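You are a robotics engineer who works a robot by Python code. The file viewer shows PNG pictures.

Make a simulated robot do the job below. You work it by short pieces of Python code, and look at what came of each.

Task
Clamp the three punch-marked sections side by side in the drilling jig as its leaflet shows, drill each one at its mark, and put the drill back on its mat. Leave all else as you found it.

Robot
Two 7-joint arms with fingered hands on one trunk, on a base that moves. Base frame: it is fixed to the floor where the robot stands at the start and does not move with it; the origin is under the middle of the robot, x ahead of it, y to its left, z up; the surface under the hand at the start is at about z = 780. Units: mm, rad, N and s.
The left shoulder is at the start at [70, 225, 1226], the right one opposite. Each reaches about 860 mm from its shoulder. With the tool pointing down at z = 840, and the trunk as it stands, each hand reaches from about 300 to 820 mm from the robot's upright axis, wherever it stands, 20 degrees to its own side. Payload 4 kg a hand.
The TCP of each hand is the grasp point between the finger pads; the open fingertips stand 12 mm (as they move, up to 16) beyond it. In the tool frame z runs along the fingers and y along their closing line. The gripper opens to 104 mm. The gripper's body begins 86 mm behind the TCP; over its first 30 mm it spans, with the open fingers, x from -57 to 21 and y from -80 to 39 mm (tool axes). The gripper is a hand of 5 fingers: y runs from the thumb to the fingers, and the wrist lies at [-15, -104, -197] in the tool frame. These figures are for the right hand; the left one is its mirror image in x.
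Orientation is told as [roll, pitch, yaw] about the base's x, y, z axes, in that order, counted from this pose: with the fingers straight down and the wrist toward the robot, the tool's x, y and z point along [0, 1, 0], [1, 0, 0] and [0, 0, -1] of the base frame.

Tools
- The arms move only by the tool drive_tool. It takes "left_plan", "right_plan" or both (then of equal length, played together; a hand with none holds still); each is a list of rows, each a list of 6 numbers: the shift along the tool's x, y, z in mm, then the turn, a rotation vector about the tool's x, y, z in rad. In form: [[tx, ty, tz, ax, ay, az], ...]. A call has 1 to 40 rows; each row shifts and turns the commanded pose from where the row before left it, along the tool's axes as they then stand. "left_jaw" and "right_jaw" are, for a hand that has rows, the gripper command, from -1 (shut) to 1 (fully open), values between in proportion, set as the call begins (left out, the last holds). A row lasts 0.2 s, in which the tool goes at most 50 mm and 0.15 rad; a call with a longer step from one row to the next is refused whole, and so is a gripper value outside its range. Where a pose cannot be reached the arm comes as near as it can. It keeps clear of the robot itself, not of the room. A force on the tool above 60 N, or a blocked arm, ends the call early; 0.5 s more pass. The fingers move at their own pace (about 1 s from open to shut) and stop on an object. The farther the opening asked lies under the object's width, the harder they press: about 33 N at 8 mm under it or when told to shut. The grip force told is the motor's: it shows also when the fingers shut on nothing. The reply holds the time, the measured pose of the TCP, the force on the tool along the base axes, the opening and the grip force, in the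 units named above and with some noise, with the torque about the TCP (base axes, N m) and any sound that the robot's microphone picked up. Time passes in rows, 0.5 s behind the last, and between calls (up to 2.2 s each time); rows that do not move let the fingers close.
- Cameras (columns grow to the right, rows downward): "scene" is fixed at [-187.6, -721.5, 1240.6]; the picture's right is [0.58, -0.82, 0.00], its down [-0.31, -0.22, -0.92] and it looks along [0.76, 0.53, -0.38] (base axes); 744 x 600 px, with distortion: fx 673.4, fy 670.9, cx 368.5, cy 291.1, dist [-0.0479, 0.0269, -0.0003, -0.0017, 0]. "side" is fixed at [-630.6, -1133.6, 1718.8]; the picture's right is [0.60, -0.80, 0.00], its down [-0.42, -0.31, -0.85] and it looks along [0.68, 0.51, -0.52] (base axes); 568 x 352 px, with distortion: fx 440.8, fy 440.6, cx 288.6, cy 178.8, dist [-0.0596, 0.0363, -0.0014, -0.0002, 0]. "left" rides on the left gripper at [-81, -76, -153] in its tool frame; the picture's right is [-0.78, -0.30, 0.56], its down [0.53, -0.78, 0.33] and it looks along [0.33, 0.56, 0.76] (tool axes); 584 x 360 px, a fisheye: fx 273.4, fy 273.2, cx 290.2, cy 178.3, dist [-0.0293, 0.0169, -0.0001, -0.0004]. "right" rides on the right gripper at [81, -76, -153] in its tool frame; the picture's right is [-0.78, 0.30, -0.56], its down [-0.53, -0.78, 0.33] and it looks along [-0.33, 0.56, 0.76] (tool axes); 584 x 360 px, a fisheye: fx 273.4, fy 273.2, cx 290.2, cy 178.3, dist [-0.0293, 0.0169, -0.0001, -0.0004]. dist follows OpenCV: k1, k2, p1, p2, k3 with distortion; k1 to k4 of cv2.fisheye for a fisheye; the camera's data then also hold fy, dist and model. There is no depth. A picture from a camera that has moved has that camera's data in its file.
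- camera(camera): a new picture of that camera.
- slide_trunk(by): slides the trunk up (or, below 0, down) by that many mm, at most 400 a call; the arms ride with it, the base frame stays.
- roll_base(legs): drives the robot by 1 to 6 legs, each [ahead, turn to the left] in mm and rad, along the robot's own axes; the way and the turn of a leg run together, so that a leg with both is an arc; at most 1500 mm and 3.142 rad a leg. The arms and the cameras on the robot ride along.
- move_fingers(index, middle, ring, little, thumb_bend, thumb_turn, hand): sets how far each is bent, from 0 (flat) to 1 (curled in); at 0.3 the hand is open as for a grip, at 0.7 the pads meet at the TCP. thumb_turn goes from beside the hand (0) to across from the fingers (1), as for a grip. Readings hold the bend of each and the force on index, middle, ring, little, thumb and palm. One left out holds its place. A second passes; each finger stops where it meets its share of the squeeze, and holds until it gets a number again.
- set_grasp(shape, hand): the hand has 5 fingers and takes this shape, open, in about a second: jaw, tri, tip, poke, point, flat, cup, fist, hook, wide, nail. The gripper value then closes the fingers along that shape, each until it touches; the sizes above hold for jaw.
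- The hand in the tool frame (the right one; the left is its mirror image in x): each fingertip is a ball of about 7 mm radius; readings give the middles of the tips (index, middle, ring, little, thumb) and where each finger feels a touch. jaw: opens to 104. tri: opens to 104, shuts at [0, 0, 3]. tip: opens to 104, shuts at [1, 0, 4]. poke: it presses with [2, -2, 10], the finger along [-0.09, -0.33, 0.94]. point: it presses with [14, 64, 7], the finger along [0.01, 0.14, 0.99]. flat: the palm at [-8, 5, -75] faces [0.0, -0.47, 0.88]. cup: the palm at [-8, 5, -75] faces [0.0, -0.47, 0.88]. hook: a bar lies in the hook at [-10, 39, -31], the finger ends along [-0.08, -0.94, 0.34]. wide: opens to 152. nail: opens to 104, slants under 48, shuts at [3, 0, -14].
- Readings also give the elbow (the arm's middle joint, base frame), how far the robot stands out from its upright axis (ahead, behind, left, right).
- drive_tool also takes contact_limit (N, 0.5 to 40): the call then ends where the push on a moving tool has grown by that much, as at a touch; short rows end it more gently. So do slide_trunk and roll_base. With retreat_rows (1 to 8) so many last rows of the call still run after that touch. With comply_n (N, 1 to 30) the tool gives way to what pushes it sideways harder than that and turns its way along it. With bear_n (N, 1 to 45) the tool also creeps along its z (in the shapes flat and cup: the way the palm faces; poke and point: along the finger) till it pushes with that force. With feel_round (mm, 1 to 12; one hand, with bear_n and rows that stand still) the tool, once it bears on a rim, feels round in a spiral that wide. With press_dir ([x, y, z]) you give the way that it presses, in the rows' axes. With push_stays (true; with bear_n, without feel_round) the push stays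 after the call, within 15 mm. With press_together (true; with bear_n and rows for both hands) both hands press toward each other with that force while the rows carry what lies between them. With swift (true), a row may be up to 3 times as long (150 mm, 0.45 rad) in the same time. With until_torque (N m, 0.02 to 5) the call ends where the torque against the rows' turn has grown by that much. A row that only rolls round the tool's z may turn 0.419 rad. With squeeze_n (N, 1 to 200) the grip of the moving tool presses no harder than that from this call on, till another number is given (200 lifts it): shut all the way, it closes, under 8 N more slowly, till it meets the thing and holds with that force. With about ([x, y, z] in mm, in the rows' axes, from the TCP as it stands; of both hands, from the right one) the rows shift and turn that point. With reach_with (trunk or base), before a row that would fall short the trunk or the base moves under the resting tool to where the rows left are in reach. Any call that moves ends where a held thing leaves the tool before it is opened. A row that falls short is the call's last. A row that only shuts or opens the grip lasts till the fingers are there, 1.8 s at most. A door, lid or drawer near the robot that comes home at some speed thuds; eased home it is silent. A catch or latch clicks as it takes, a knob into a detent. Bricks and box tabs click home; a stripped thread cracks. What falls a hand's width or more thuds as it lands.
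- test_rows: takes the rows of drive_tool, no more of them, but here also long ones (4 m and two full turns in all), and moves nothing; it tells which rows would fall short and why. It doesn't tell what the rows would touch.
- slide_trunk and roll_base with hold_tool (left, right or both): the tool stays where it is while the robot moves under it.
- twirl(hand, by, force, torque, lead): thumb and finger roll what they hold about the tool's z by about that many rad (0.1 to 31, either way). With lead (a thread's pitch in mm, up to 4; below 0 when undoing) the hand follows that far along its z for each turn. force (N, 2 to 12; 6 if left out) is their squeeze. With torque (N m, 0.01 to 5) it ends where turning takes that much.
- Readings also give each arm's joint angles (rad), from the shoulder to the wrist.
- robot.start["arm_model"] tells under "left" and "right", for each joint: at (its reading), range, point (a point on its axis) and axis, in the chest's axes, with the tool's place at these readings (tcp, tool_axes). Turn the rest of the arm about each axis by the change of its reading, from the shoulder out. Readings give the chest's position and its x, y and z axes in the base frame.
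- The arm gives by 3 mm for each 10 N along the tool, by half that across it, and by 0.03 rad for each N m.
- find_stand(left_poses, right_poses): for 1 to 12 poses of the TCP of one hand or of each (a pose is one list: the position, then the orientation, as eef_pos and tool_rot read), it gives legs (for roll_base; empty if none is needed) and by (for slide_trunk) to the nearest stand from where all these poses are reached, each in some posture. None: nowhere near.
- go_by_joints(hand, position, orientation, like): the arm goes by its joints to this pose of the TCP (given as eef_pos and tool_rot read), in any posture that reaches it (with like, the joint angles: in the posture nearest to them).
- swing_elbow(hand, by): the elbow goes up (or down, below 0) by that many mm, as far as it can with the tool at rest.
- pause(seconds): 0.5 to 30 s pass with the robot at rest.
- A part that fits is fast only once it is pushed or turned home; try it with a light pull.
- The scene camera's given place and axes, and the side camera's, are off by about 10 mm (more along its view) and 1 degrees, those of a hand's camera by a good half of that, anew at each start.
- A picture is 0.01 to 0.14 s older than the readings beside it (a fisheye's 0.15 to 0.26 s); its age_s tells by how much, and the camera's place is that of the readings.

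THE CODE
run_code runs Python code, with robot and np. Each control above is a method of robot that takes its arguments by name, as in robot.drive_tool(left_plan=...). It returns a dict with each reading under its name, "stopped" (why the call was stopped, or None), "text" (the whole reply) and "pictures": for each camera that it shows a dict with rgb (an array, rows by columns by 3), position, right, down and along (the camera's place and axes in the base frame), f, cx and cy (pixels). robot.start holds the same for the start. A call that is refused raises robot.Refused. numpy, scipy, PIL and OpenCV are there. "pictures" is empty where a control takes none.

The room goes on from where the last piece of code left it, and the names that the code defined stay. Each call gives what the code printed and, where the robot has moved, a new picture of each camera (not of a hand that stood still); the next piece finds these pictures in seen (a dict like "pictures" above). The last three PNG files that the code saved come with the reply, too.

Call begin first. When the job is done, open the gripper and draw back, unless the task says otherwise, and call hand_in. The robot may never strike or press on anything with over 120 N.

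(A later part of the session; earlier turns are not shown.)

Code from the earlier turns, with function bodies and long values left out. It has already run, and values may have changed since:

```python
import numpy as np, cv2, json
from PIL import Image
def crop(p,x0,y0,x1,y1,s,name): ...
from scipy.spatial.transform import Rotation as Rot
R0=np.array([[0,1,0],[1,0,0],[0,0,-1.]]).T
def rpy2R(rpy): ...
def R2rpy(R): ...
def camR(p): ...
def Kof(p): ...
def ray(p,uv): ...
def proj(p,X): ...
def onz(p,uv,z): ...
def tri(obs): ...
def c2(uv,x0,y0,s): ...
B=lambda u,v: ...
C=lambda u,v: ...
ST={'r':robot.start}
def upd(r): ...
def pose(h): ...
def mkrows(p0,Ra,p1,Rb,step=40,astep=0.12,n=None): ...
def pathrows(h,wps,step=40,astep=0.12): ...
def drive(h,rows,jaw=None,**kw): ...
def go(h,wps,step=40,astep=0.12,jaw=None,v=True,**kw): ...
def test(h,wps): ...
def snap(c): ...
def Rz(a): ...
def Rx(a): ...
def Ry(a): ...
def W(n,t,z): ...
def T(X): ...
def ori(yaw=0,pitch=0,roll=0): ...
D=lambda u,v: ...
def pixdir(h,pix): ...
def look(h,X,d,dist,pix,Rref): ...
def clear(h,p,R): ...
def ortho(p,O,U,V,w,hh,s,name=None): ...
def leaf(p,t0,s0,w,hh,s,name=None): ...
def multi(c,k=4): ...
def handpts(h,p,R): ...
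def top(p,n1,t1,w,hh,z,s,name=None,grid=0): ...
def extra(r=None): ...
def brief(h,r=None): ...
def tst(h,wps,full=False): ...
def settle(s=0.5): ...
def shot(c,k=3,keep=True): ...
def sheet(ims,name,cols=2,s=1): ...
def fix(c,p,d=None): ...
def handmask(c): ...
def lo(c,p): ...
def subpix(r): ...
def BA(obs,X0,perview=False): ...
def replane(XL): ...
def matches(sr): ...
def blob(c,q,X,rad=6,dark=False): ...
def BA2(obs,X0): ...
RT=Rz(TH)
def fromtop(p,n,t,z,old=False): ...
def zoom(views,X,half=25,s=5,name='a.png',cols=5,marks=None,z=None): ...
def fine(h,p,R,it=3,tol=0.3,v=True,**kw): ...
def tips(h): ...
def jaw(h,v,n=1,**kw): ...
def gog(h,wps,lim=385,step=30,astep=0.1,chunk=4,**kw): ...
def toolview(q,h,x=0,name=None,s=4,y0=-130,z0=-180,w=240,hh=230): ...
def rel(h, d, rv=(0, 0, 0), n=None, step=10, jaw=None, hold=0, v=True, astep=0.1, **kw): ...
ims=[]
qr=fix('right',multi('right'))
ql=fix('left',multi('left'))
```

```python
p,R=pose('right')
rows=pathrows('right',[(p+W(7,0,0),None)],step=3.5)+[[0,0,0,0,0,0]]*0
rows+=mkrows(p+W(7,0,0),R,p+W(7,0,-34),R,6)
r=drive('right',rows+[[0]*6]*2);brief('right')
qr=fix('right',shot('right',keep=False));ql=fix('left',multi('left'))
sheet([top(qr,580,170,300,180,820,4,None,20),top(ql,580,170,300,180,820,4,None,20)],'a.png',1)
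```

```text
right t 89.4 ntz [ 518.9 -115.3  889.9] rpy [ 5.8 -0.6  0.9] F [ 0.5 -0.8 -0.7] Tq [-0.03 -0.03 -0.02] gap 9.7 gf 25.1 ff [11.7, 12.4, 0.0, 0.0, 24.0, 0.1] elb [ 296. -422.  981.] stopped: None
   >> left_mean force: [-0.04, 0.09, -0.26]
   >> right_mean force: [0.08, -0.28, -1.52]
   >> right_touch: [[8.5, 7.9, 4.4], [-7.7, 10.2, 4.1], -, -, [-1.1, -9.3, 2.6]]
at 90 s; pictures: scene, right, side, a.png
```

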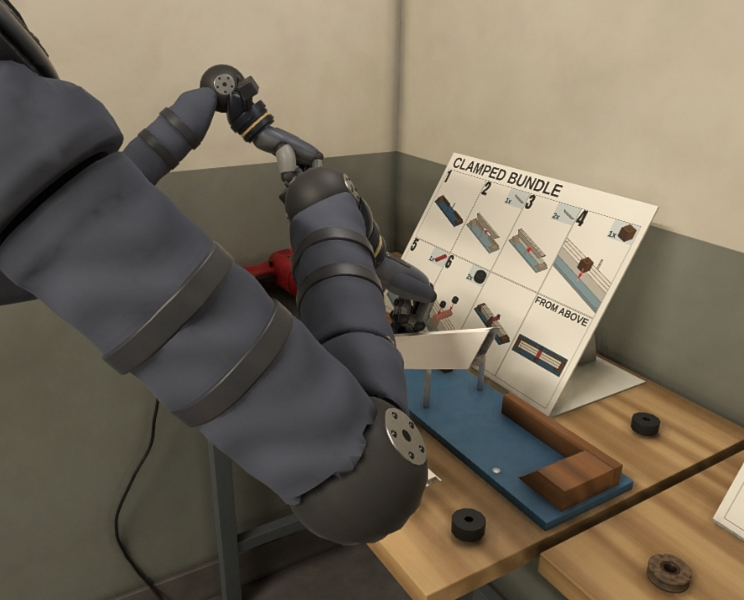

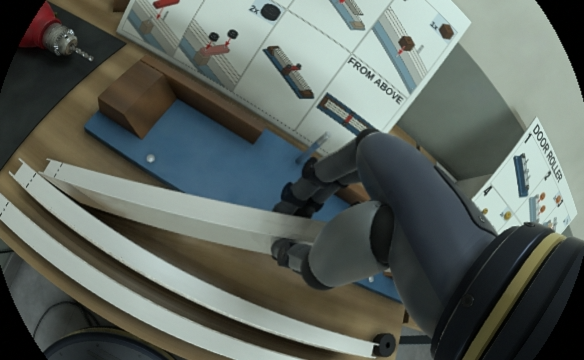

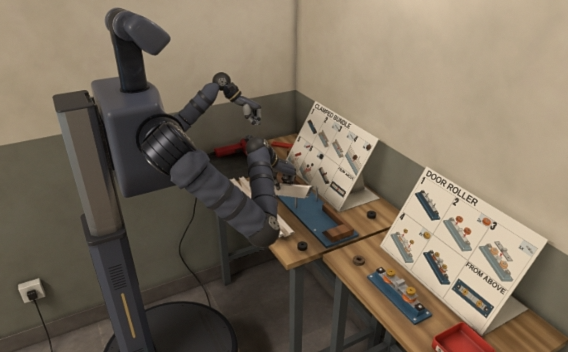

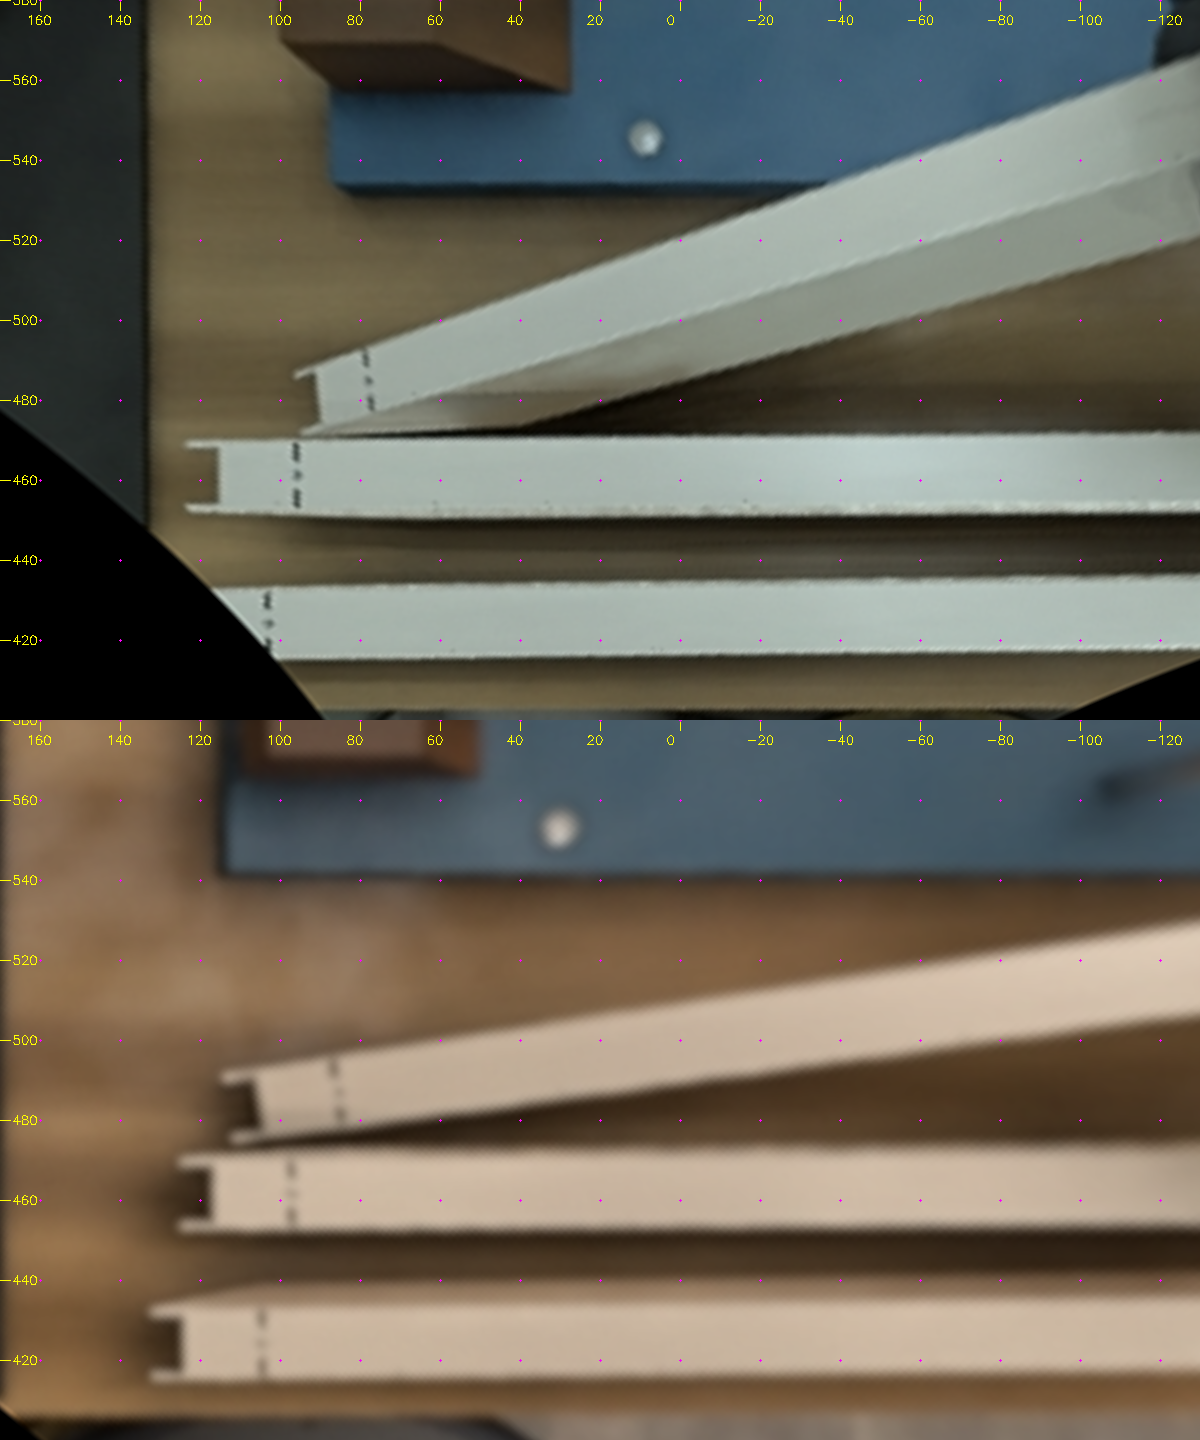

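```python
go('right',[(W(505,-117,850),ori(0,0,3)),(W(504,-117,822),ori(0,0,0))],step=6)
r=rel('right',(0,0,-14),step=2,contact_limit=3)
qr=fix('right',shot('right',keep=False));ql=fix('left',multi('left'))
sheet([top(qr,580,150,480,180,820,3.2,None,20),top(ql,580,150,480,180,820,3.2,None,20)],'a.png',1)
```

```text
right t 92.9 ntz [ 502.7 -119.6  820.5] rpy [-0.1 -0.1  0.1] F [-0.1 -0.6  0.7] Tq [ 0.15  0.03 -0.01] gap 9.7 gf 25.1 ff [14.0, 10.2, 0.0, 0.0, 24.4, 0.1] elb [ 274. -413.  962.] stopped: None
   >> right_touch: [[9.4, 8.2, 4.2], [-9.9, 9.1, 3.7], -, -, [2.2, -10.0, 3.0]]
right t 94.6 ntz [ 503.7 -118.   813.8] rpy [-0.1 -0.2  0.2] F [-0.1  0.7  0.6] Tq [0.08 0.   0.04] gap 10.1 gf 25.1 ff [12.6, 11.4, 0.0, 0.0, 24.3, 0.1] elb [ 276. -416.  962.] stopped: stopped in row 6 (right hand): the force on the tool changed by as much as was asked; the commanded pose now lies on the row's line, as far along as the tool got
   >> right_touch: [[7.6, 8.0, 3.6], [-8.2, 9.2, 4.0], -, -, [1.2, -9.1, 3.2]]
   >> stopped in row 6 (right hand): the force on the tool changed by as much as was asked; the commanded pose now lies on the row's line, as far along as the tool got
at 95 s; pictures: scene, right, side, a.png
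```

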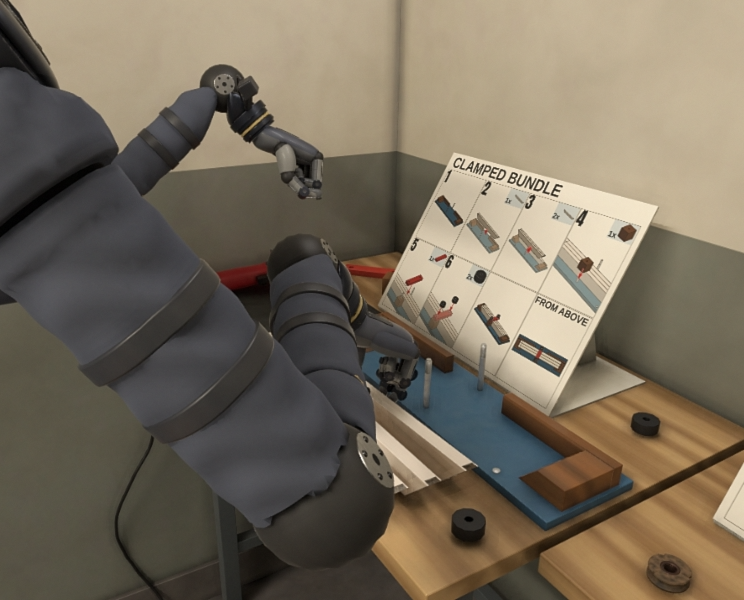

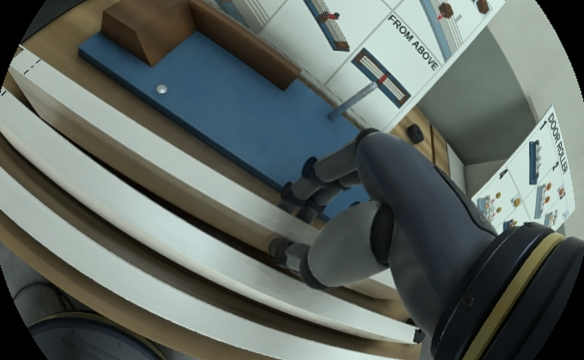

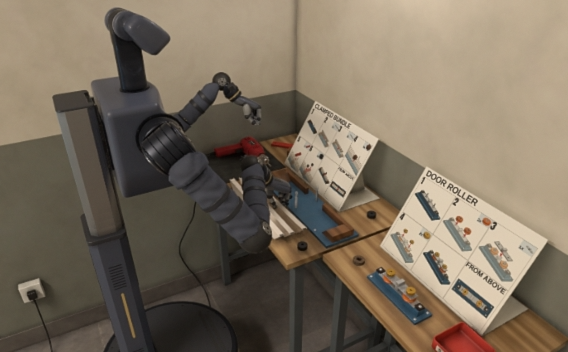

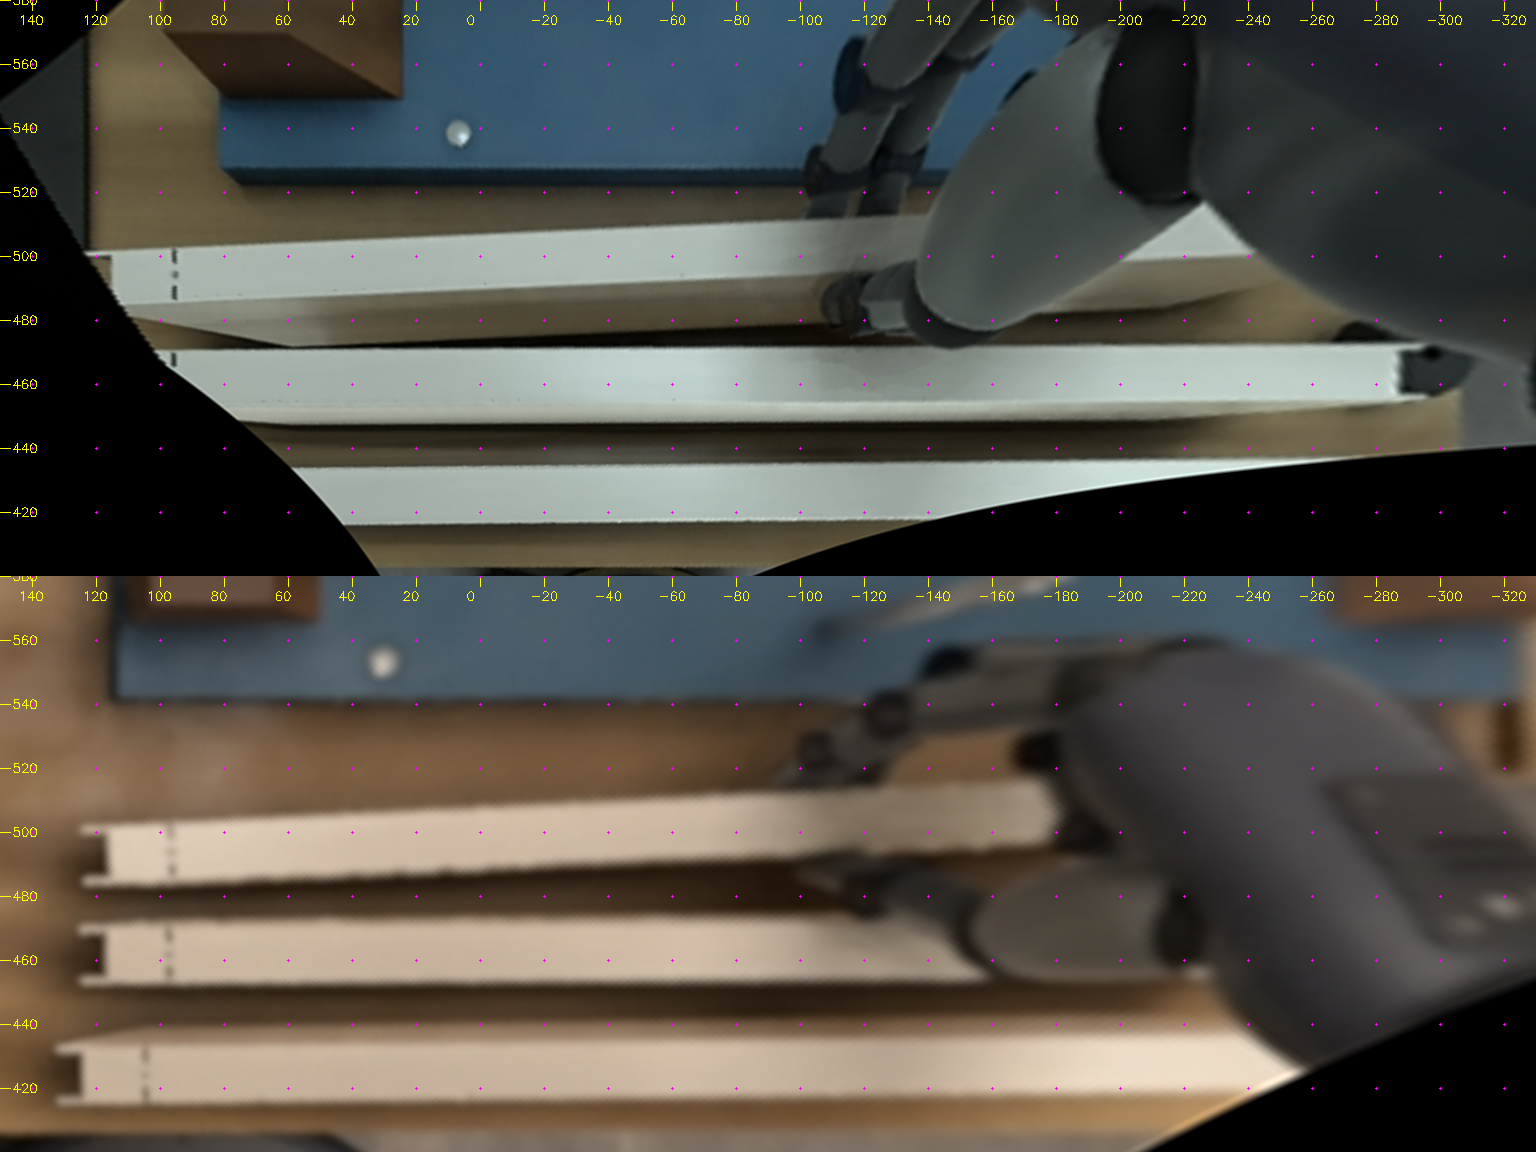

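```python
rel('right',(6,0,0),(0,0,-7),n=8,hold=1)
ql=fix('left',shot('left',keep=False));qr=fix('right',multi('right'))
sheet([top(qr,580,150,480,180,820,3.2,None,20),top(ql,580,150,480,180,820,3.2,None,20)],'a.png',1)
```

```text
right t 96.9 ntz [ 509.2 -118.6  814.3] rpy [ 0.2 -0.2 -6.8] F [-0.3  0.1  0.7] Tq [ 0.03 -0.02  0.07] gap 10.0 gf 25.4 ff [11.1, 12.7, 0.1, 0.1, 24.2, 0.1] elb [ 278. -401.  958.] stopped: None
   >> right_touch: [[8.0, 8.0, 4.5], [-8.8, 9.2, 4.4], -, -, [-0.5, -9.8, 2.5]]
at 97 s; pictures: scene, right, side, a.png
```

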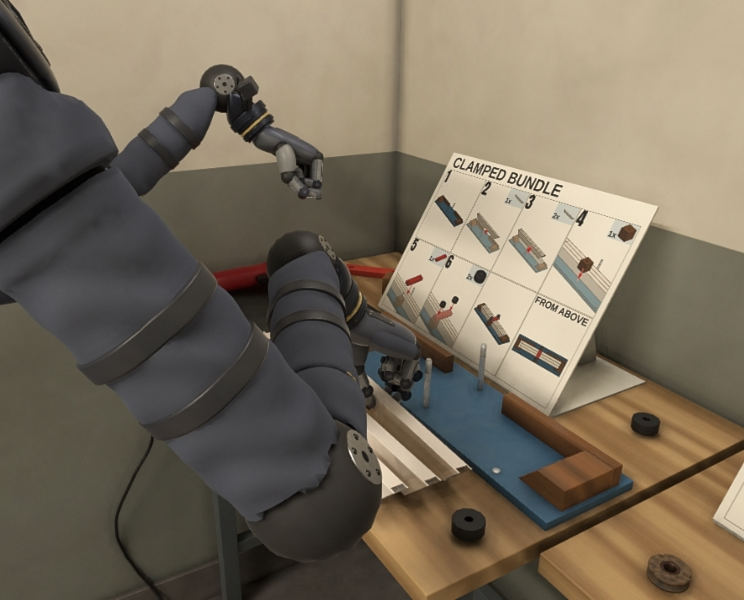

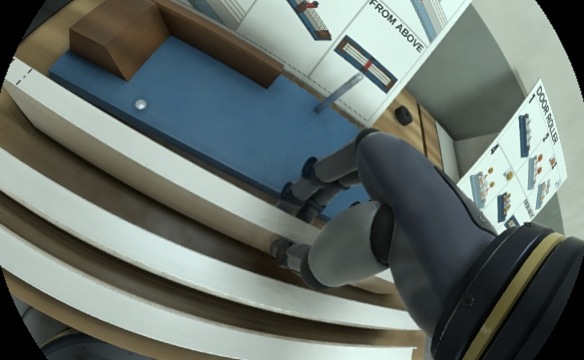

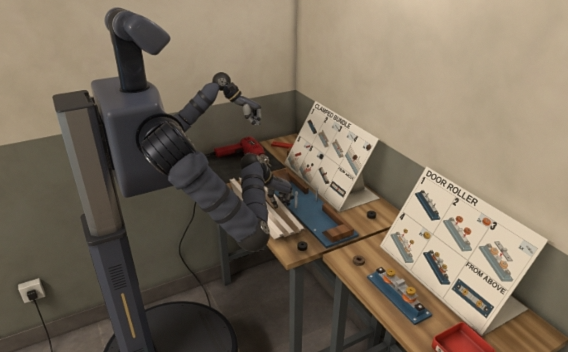

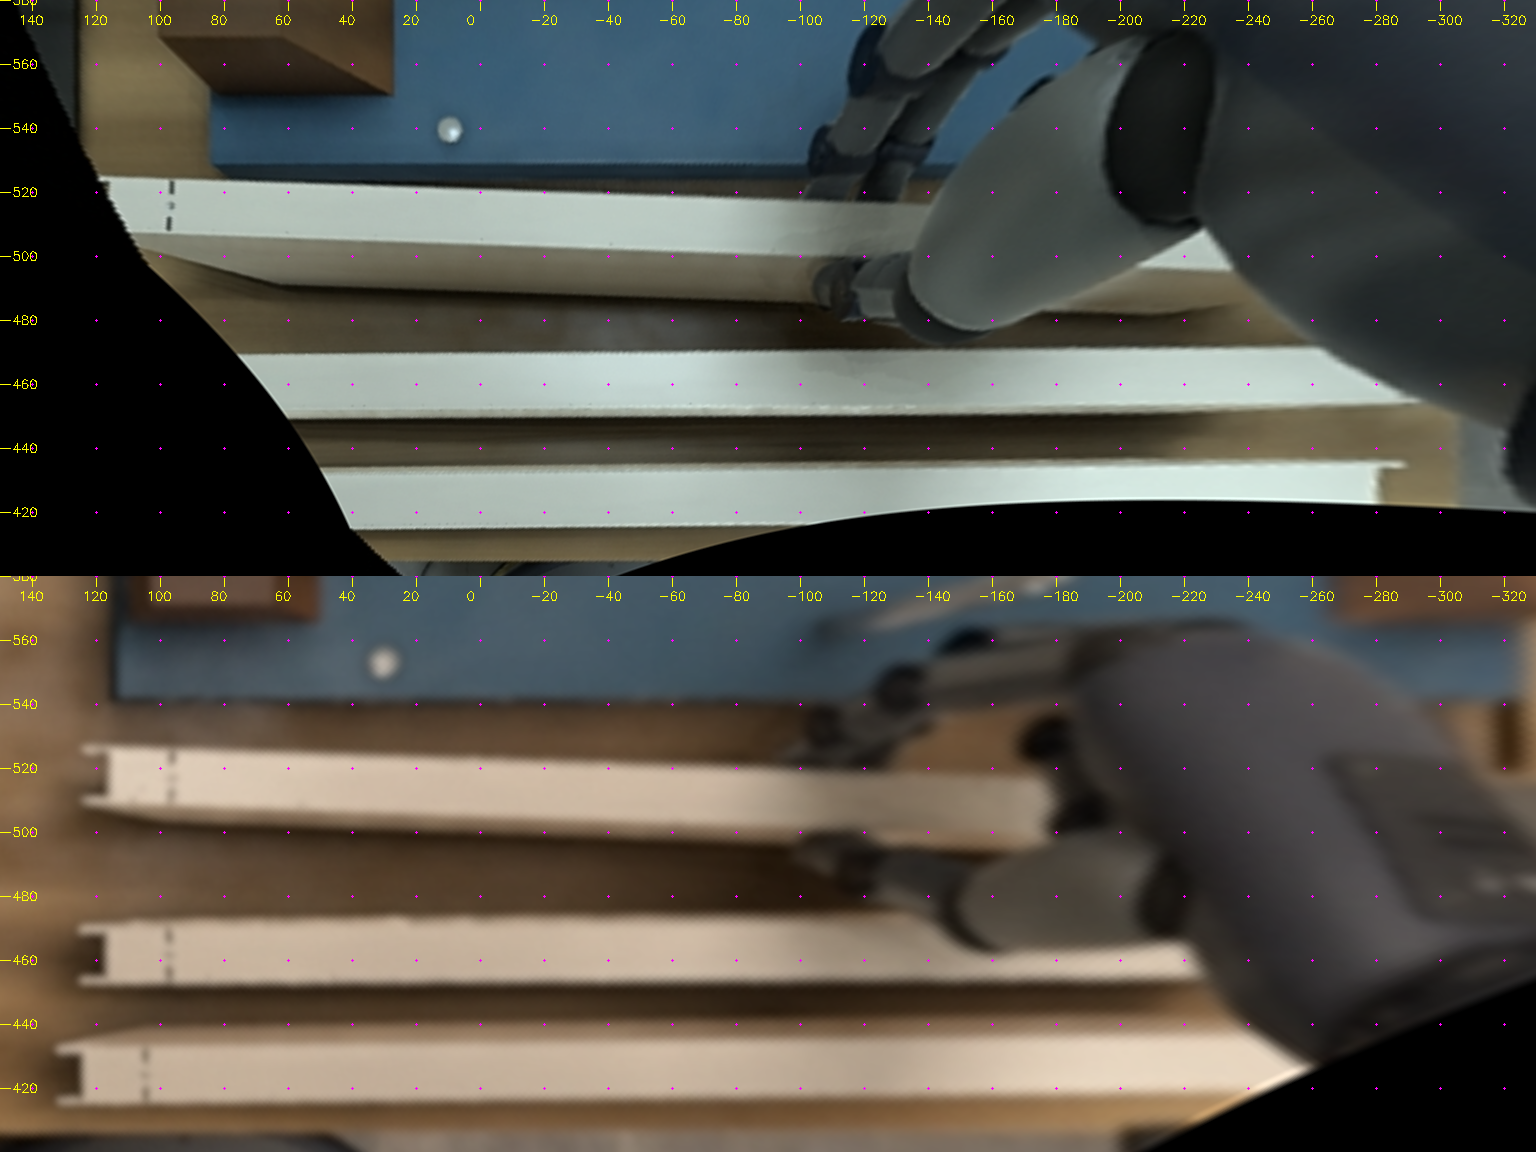

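```python
def drive2(lr,rr,lj=None,rj=None,v=True,**kw):
    a=dict(left_plan=lr,right_plan=rr)
    if lj is not None:a['left_jaw']=lj
    if rj is not None:a['right_jaw']=rj
    r=upd(robot.drive_tool(**a,**kw))
    if v: b2()
    return r
def b2():
    r=ST['r']
    for h in('left','right'):
        R=rpy2R(r[h+'_tool_rot'])
        print(h,'ntz',T(r[h+'_eef_pos']).round(1),'rpy',np.degrees(Rot.from_matrix(RT.T@R@R0.T).as_euler('xyz')).round(1),'F',T(r.get(h+'_mean force',r[h+'_force'])).round(1),'gap',r[h+'_finger_gap'],'ff',r[h+'_finger forces'],'elb',T(r[h+'_elbow']).round(0))
    if r['stopped']:print('  STOP',r['stopped'][:120])
def go2(pl,Rl,pr,Rr,step=20,hold=0,**kw):
    a,A=pose('left');b,Bq=pose('right')
    n=max(len(mkrows(a,A,pl,Rl,step)),len(mkrows(b,Bq,pr,Rr,step)))
    return drive2(mkrows(a,A,pl,Rl,n=n)+[[0]*6]*hold,mkrows(b,Bq,pr,Rr,n=n)+[[0]*6]*hold,**kw)
def rel2(dl,dr=None,step=10,hold=0,**kw):
    dr=dl if dr is None else dr
    a,A=pose('left');b,Bq=pose('right')
    return go2(a+W(*dl),A,b+W(*dr),Bq,step,hold,**kw)
jaw('right',-0.55,3);rel('right',(0,0,50),step=12)
upd(robot.set_grasp(shape='tri',hand='left'));jaw('left',-0.5,3)
go('right',[(W(506.5,-211,850),ori(-1.9))],jaw=-0.48)
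gog('left',[(W(514.6,39,920),ori(-1.9)),(W(514.6,39,850),ori(-1.9))])
ql=fix('left',shot('left',keep=False));qr=fix('right',multi('right'))
sheet([top(qr,580,150,480,180,820,3.2,None,20),top(ql,580,150,480,180,820,3.2,None,20)],'a.png',1);b2();print(tips('left'),tips('right'))
```

```text
right t 100.7 ntz [ 509.6 -117.2  863.1] rpy [-0.  -0.2 -6.7] F [-0.3 -0.9  0.4] Tq [ 0.   -0.01  0.  ] gap 21.8 gf 0.0 ff [0.0, 0.1, 0.0, 0.0, 0.0, 0.1] elb [ 289. -396.  967.] stopped: None
right t 104.8 ntz [ 506.6 -212.3  853.7] rpy [ 0.1  0.1 -2. ] F [-0.1  0.3  0.2] Tq [-0.01  0.    0.03] gap 24.9 gf 0.1 ff [0.0, 0.1, 0.0, 0.0, 0.1, 0.0] elb [ 253. -487.  986.] stopped: None
left t 108.3 ntz [514.4  38.1 848.9] rpy [ 0.1 -0.1 -1.9] F [-0.2 -0.1  0.9] Tq [-0.02 -0.01  0.01] gap 26.5 gf 0.1 ff [0.1, 0.0, 0.0, 0.0, 0.0, 0.1] elb [189. 234. 925.] stopped: None
left ntz [514.3  38.  849.3] rpy [ 0.1 -0.2 -1.9] F [-0.  -0.3 -0.1] gap 26.5 ff [0.0, 0.0, 0.0, 0.0, 0.0, 0.0] elb [189. 234. 925.]
right ntz [ 506.4 -212.2  853.5] rpy [ 0.   0.1 -2. ] F [-0.2  0.3  0.2] gap 24.9 ff [0.0, 0.0, 0.0, 0.0, 0.0, 0.0] elb [ 250. -491.  991.]
[[534.832  28.66  845.145]
 [534.799  45.57  845.377]
 [507.993  63.061 904.528]
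 [507.755  74.363 910.349]
 [493.332  38.356 845.936]] [[ 527.638 -203.658  849.658]
 [ 527.506 -221.964  849.757]
 [ 497.471 -237.435  908.416]
 [ 496.911 -248.222  915.117]
 [ 484.86  -210.984  849.843]]
at 109 s; pictures: scene, right, left, side, a.png
```

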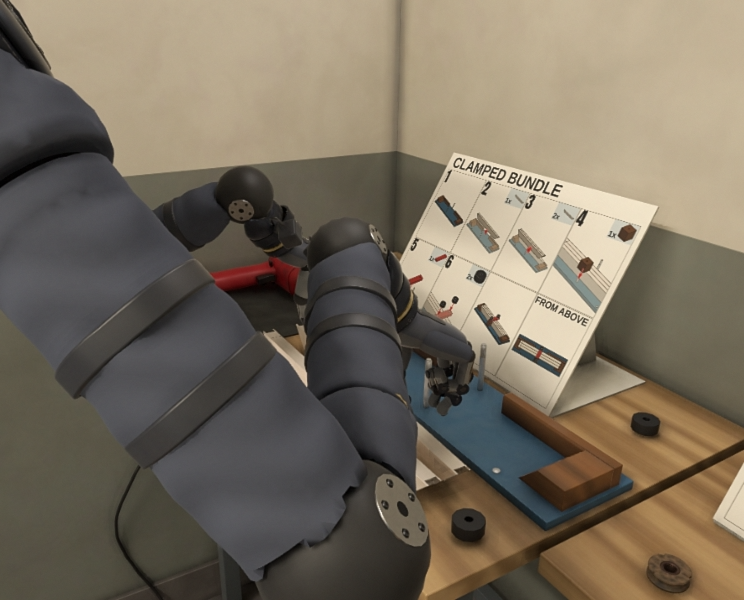

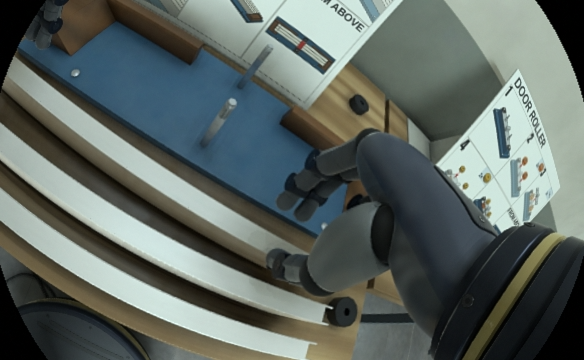

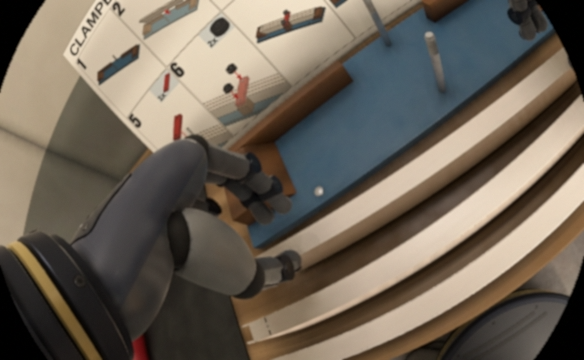

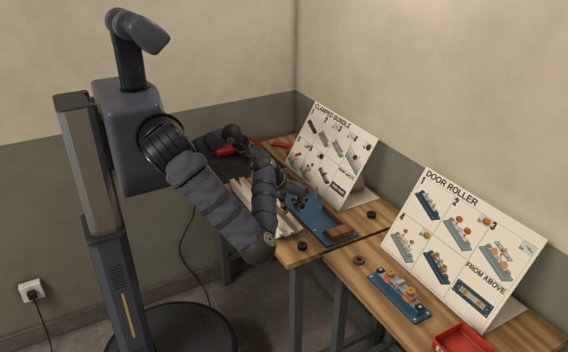

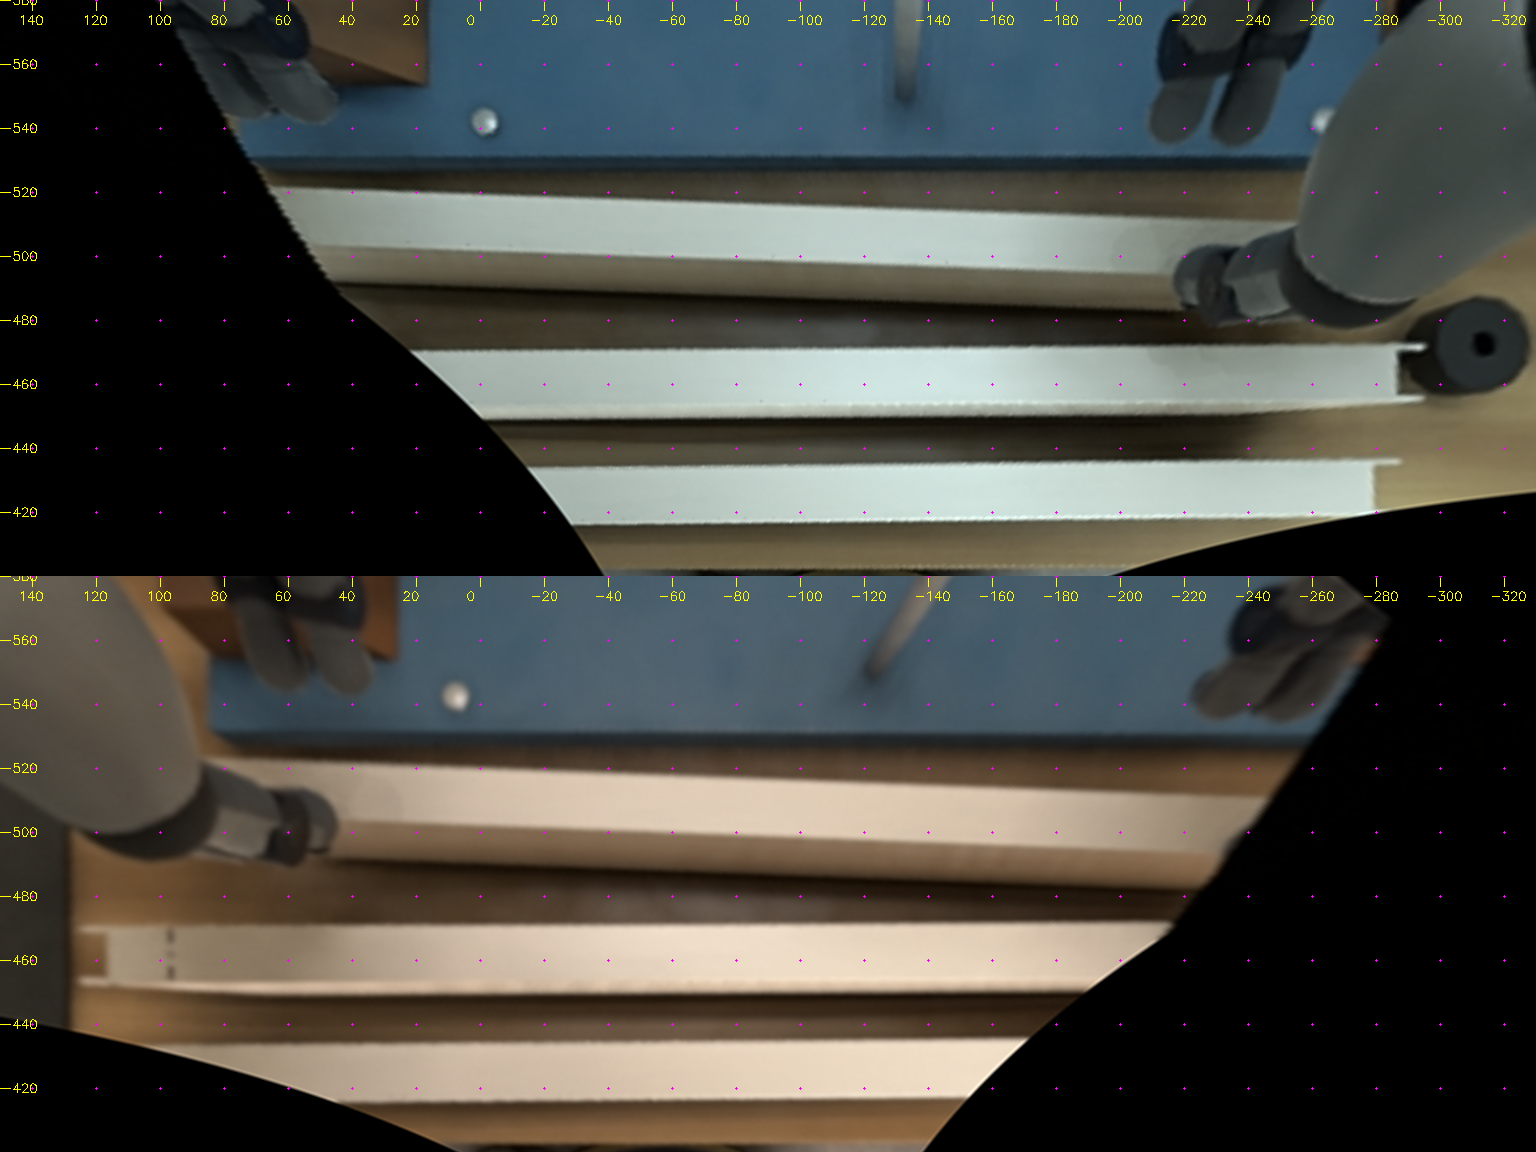

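```python
go2(W(513,38,819),ori(-2),W(505,-212,819),ori(-2),step=6,contact_limit=4,lj=-0.52,rj=-0.55)
print(tips('left'),tips('right'))
```

```text
left ntz [513.4  39.1 820.7] rpy [-0.3  0.2 -1.9] F [-0.4  0.5 -0.2] gap 25.5 ff [0.1, 0.0, 0.1, 0.0, 0.0, 0.0] elb [177. 234. 918.]
right ntz [ 502.9 -213.5  816.9] rpy [ 0.   0.1 -2. ] F [0.3 0.8 0. ] gap 22.4 ff [0.0, 0.1, 0.0, 0.0, 0.2, 0.1] elb [ 241. -489.  983.]
[[532.035  30.607 816.29 ]
 [533.51   47.576 817.785]
 [507.437  64.509 875.77 ]
 [507.235  75.856 881.504]
 [493.53   39.913 817.859]] [[ 522.54  -205.06   813.061]
 [ 521.428 -222.732  812.762]
 [ 493.978 -238.693  871.816]
 [ 493.418 -249.48   878.517]
 [ 483.235 -213.306  815.039]]
at 111 s; pictures: scene, right, left, side
```

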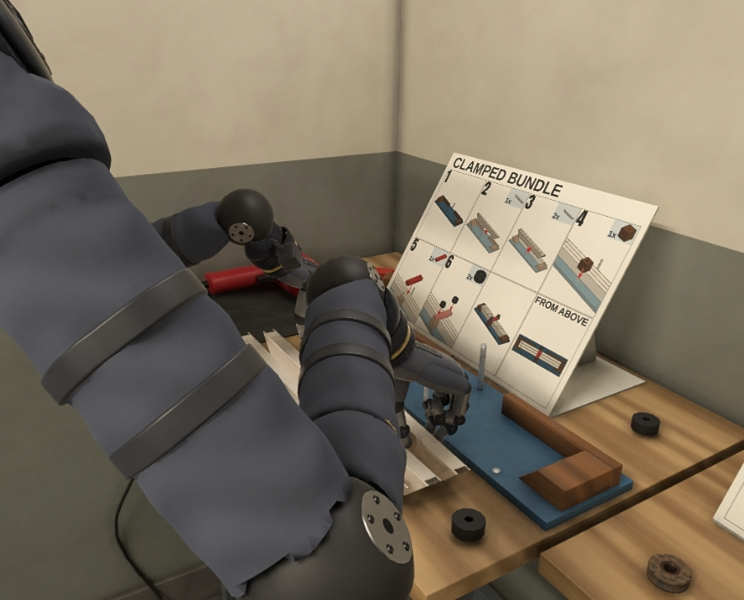

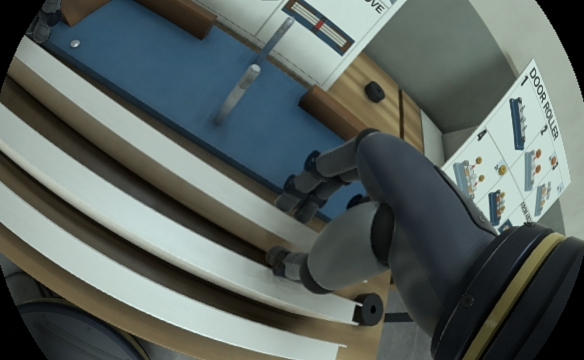

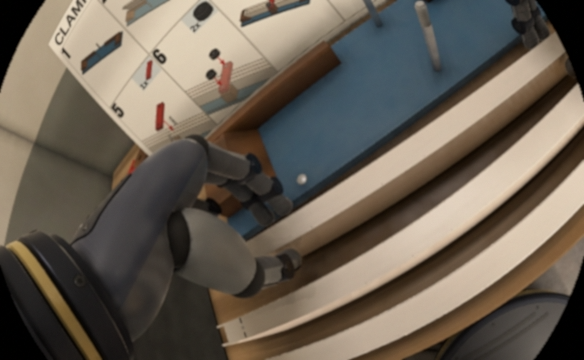

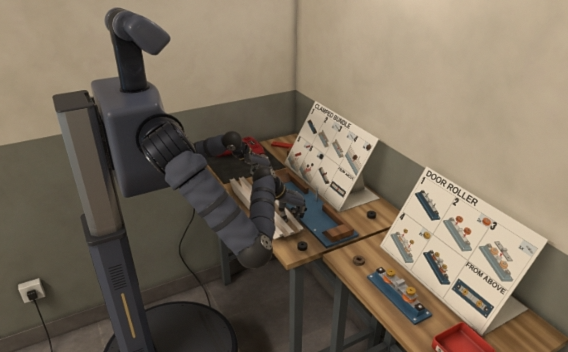

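```python
rel('left',(0,0,-2.5),hold=1)
drive2([[0]*6]*3,[[0]*6]*3,-1,-1,squeeze_n=12);print(tips('left')[[0,1,4]],tips('right')[[0,1,4]])
rel2((0,0,20),step=5,hold=2);print(tips('left')[[0,1,4]],tips('right')[[0,1,4]])
```

```text
left t 111.3 ntz [513.4  39.6 817. ] rpy [-0.3  0.2 -1.9] F [-0.7  0.  -0.1] Tq [-0.04  0.01  0.04] gap 25.5 gf 0.1 ff [0.0, 0.0, 0.0, 0.1, 0.1, 0.1] elb [174. 236. 918.] stopped: None
left ntz [513.5  39.6 817. ] rpy [-0.4  0.3 -1.8] F [-0.1  0.1 -0. ] gap 15.1 ff [5.6, 4.9, 0.0, 0.1, 10.4, 0.0] elb [174. 236. 918.]
right ntz [ 503.  -213.4  816.7] rpy [ 0.   0.1 -2. ] F [ 0.1 -0.4  0.2] gap 13.8 ff [5.4, 5.9, 0.1, 0.0, 11.3, 0.0] elb [ 242. -490.  984.]
[[526.835  30.793 812.19 ]
 [528.603  48.556 813.46 ]
 [499.226  40.181 813.97 ]] [[ 515.744 -206.091  812.575]
 [ 516.064 -222.912  812.873]
 [ 487.706 -212.526  813.031]]
left ntz [514.7  39.2 835.9] rpy [-0.4  0.3 -1.8] F [-0.2 -0.4 -0.7] gap 15.0 ff [5.6, 5.0, 0.0, 0.1, 10.5, 0.0] elb [185. 237. 918.]
right ntz [ 503.8 -212.2  836.7] rpy [ 0.   0.1 -2. ] F [-0.1  0.8 -0.4] gap 12.5 ff [5.5, 5.8, 0.0, 0.1, 11.2, 0.1] elb [ 247. -490.  987.]
[[527.986  30.437 831.09 ]
 [529.836  47.599 832.663]
 [500.377  39.825 832.87 ]] [[ 516.547 -204.958  832.575]
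 [ 516.867 -221.779  832.873]
 [ 488.509 -211.392  833.031]]
at 114 s; pictures: scene, right, left, side
```

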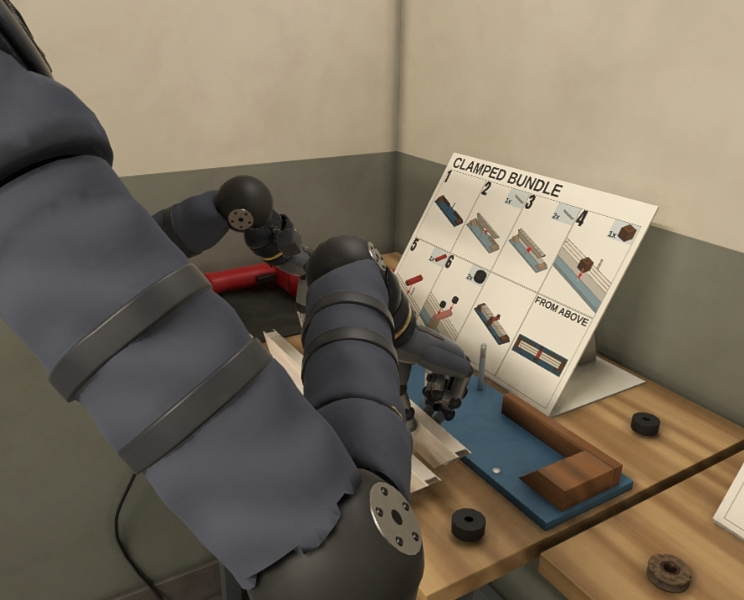

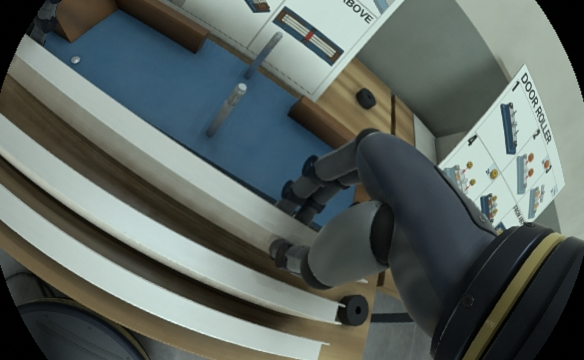

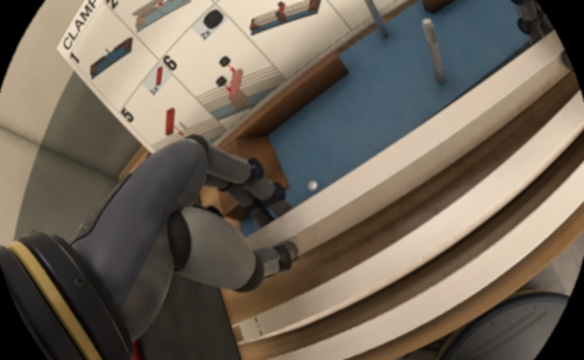

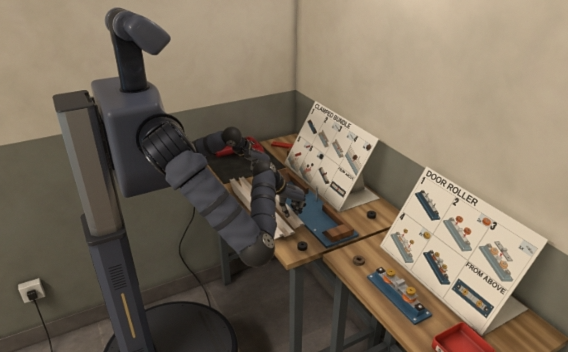

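```python
rel2((0,0,76),step=15)
go2(W(622,-8.9,912),ori(0),W(622,-261.9,912),ori(0),step=15)
go2(W(622,-8.9,850),ori(0),W(622,-261.9,850),ori(0),step=8,contact_limit=4)
def both(z,n1=680,hh=170,name='a.png'):
    ql=fix('left',shot('left',keep=False));qr=fix('right',multi('right'))
    sheet([top(qr,n1,110,490,hh,z,3.2,None,20),top(ql,n1,110,490,hh,z,3.2,None,20)],name,1);return ql,qr
ql,qr=both(853)
```

```text
left ntz [513.1  38.9 914.4] rpy [-0.4  0.3 -1.8] F [-0.3  0.3 -1.1] gap 15.0 ff [5.6, 5.1, 0.1, 0.0, 10.6, 0.1] elb [223. 228. 930.]
right ntz [ 504.7 -213.7  914. ] rpy [ 0.   0.1 -2. ] F [-0.5  0.3  0.1] gap 12.4 ff [5.4, 5.8, 0.0, 0.1, 11.3, 0.1] elb [ 273. -490. 1006.]
left ntz [621.9  -8.7 911.9] rpy [-0.1 -0.1 -0.3] F [ 0.7  1.  -0.2] gap 14.6 ff [5.6, 4.9, 0.0, 0.1, 10.5, 0.0] elb [313. 199. 977.]
right ntz [ 621.  -260.5  911.1] rpy [-0.1  0.1 -0. ] F [-0.3 -1.  -1.3] gap 12.4 ff [5.9, 5.6, 0.0, 0.0, 11.3, 0.0] elb [ 305. -487. 1032.]
left ntz [621.1  -9.2 849.4] rpy [ 0.2 -0.2  0. ] F [ 0.7 -2.1  0.3] gap 14.6 ff [5.5, 4.8, 0.0, 0.0, 10.2, 0.0] elb [289. 196. 961.]
right ntz [ 621.1 -262.5  851.1] rpy [-0.1  0.1 -0. ] F [ 0.3  2.9 -0.7] gap 12.4 ff [5.6, 5.7, 0.1, 0.0, 11.3, 0.0] elb [ 289. -482. 1014.]
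at 122 s; pictures: scene, right, left, side, a.png
```

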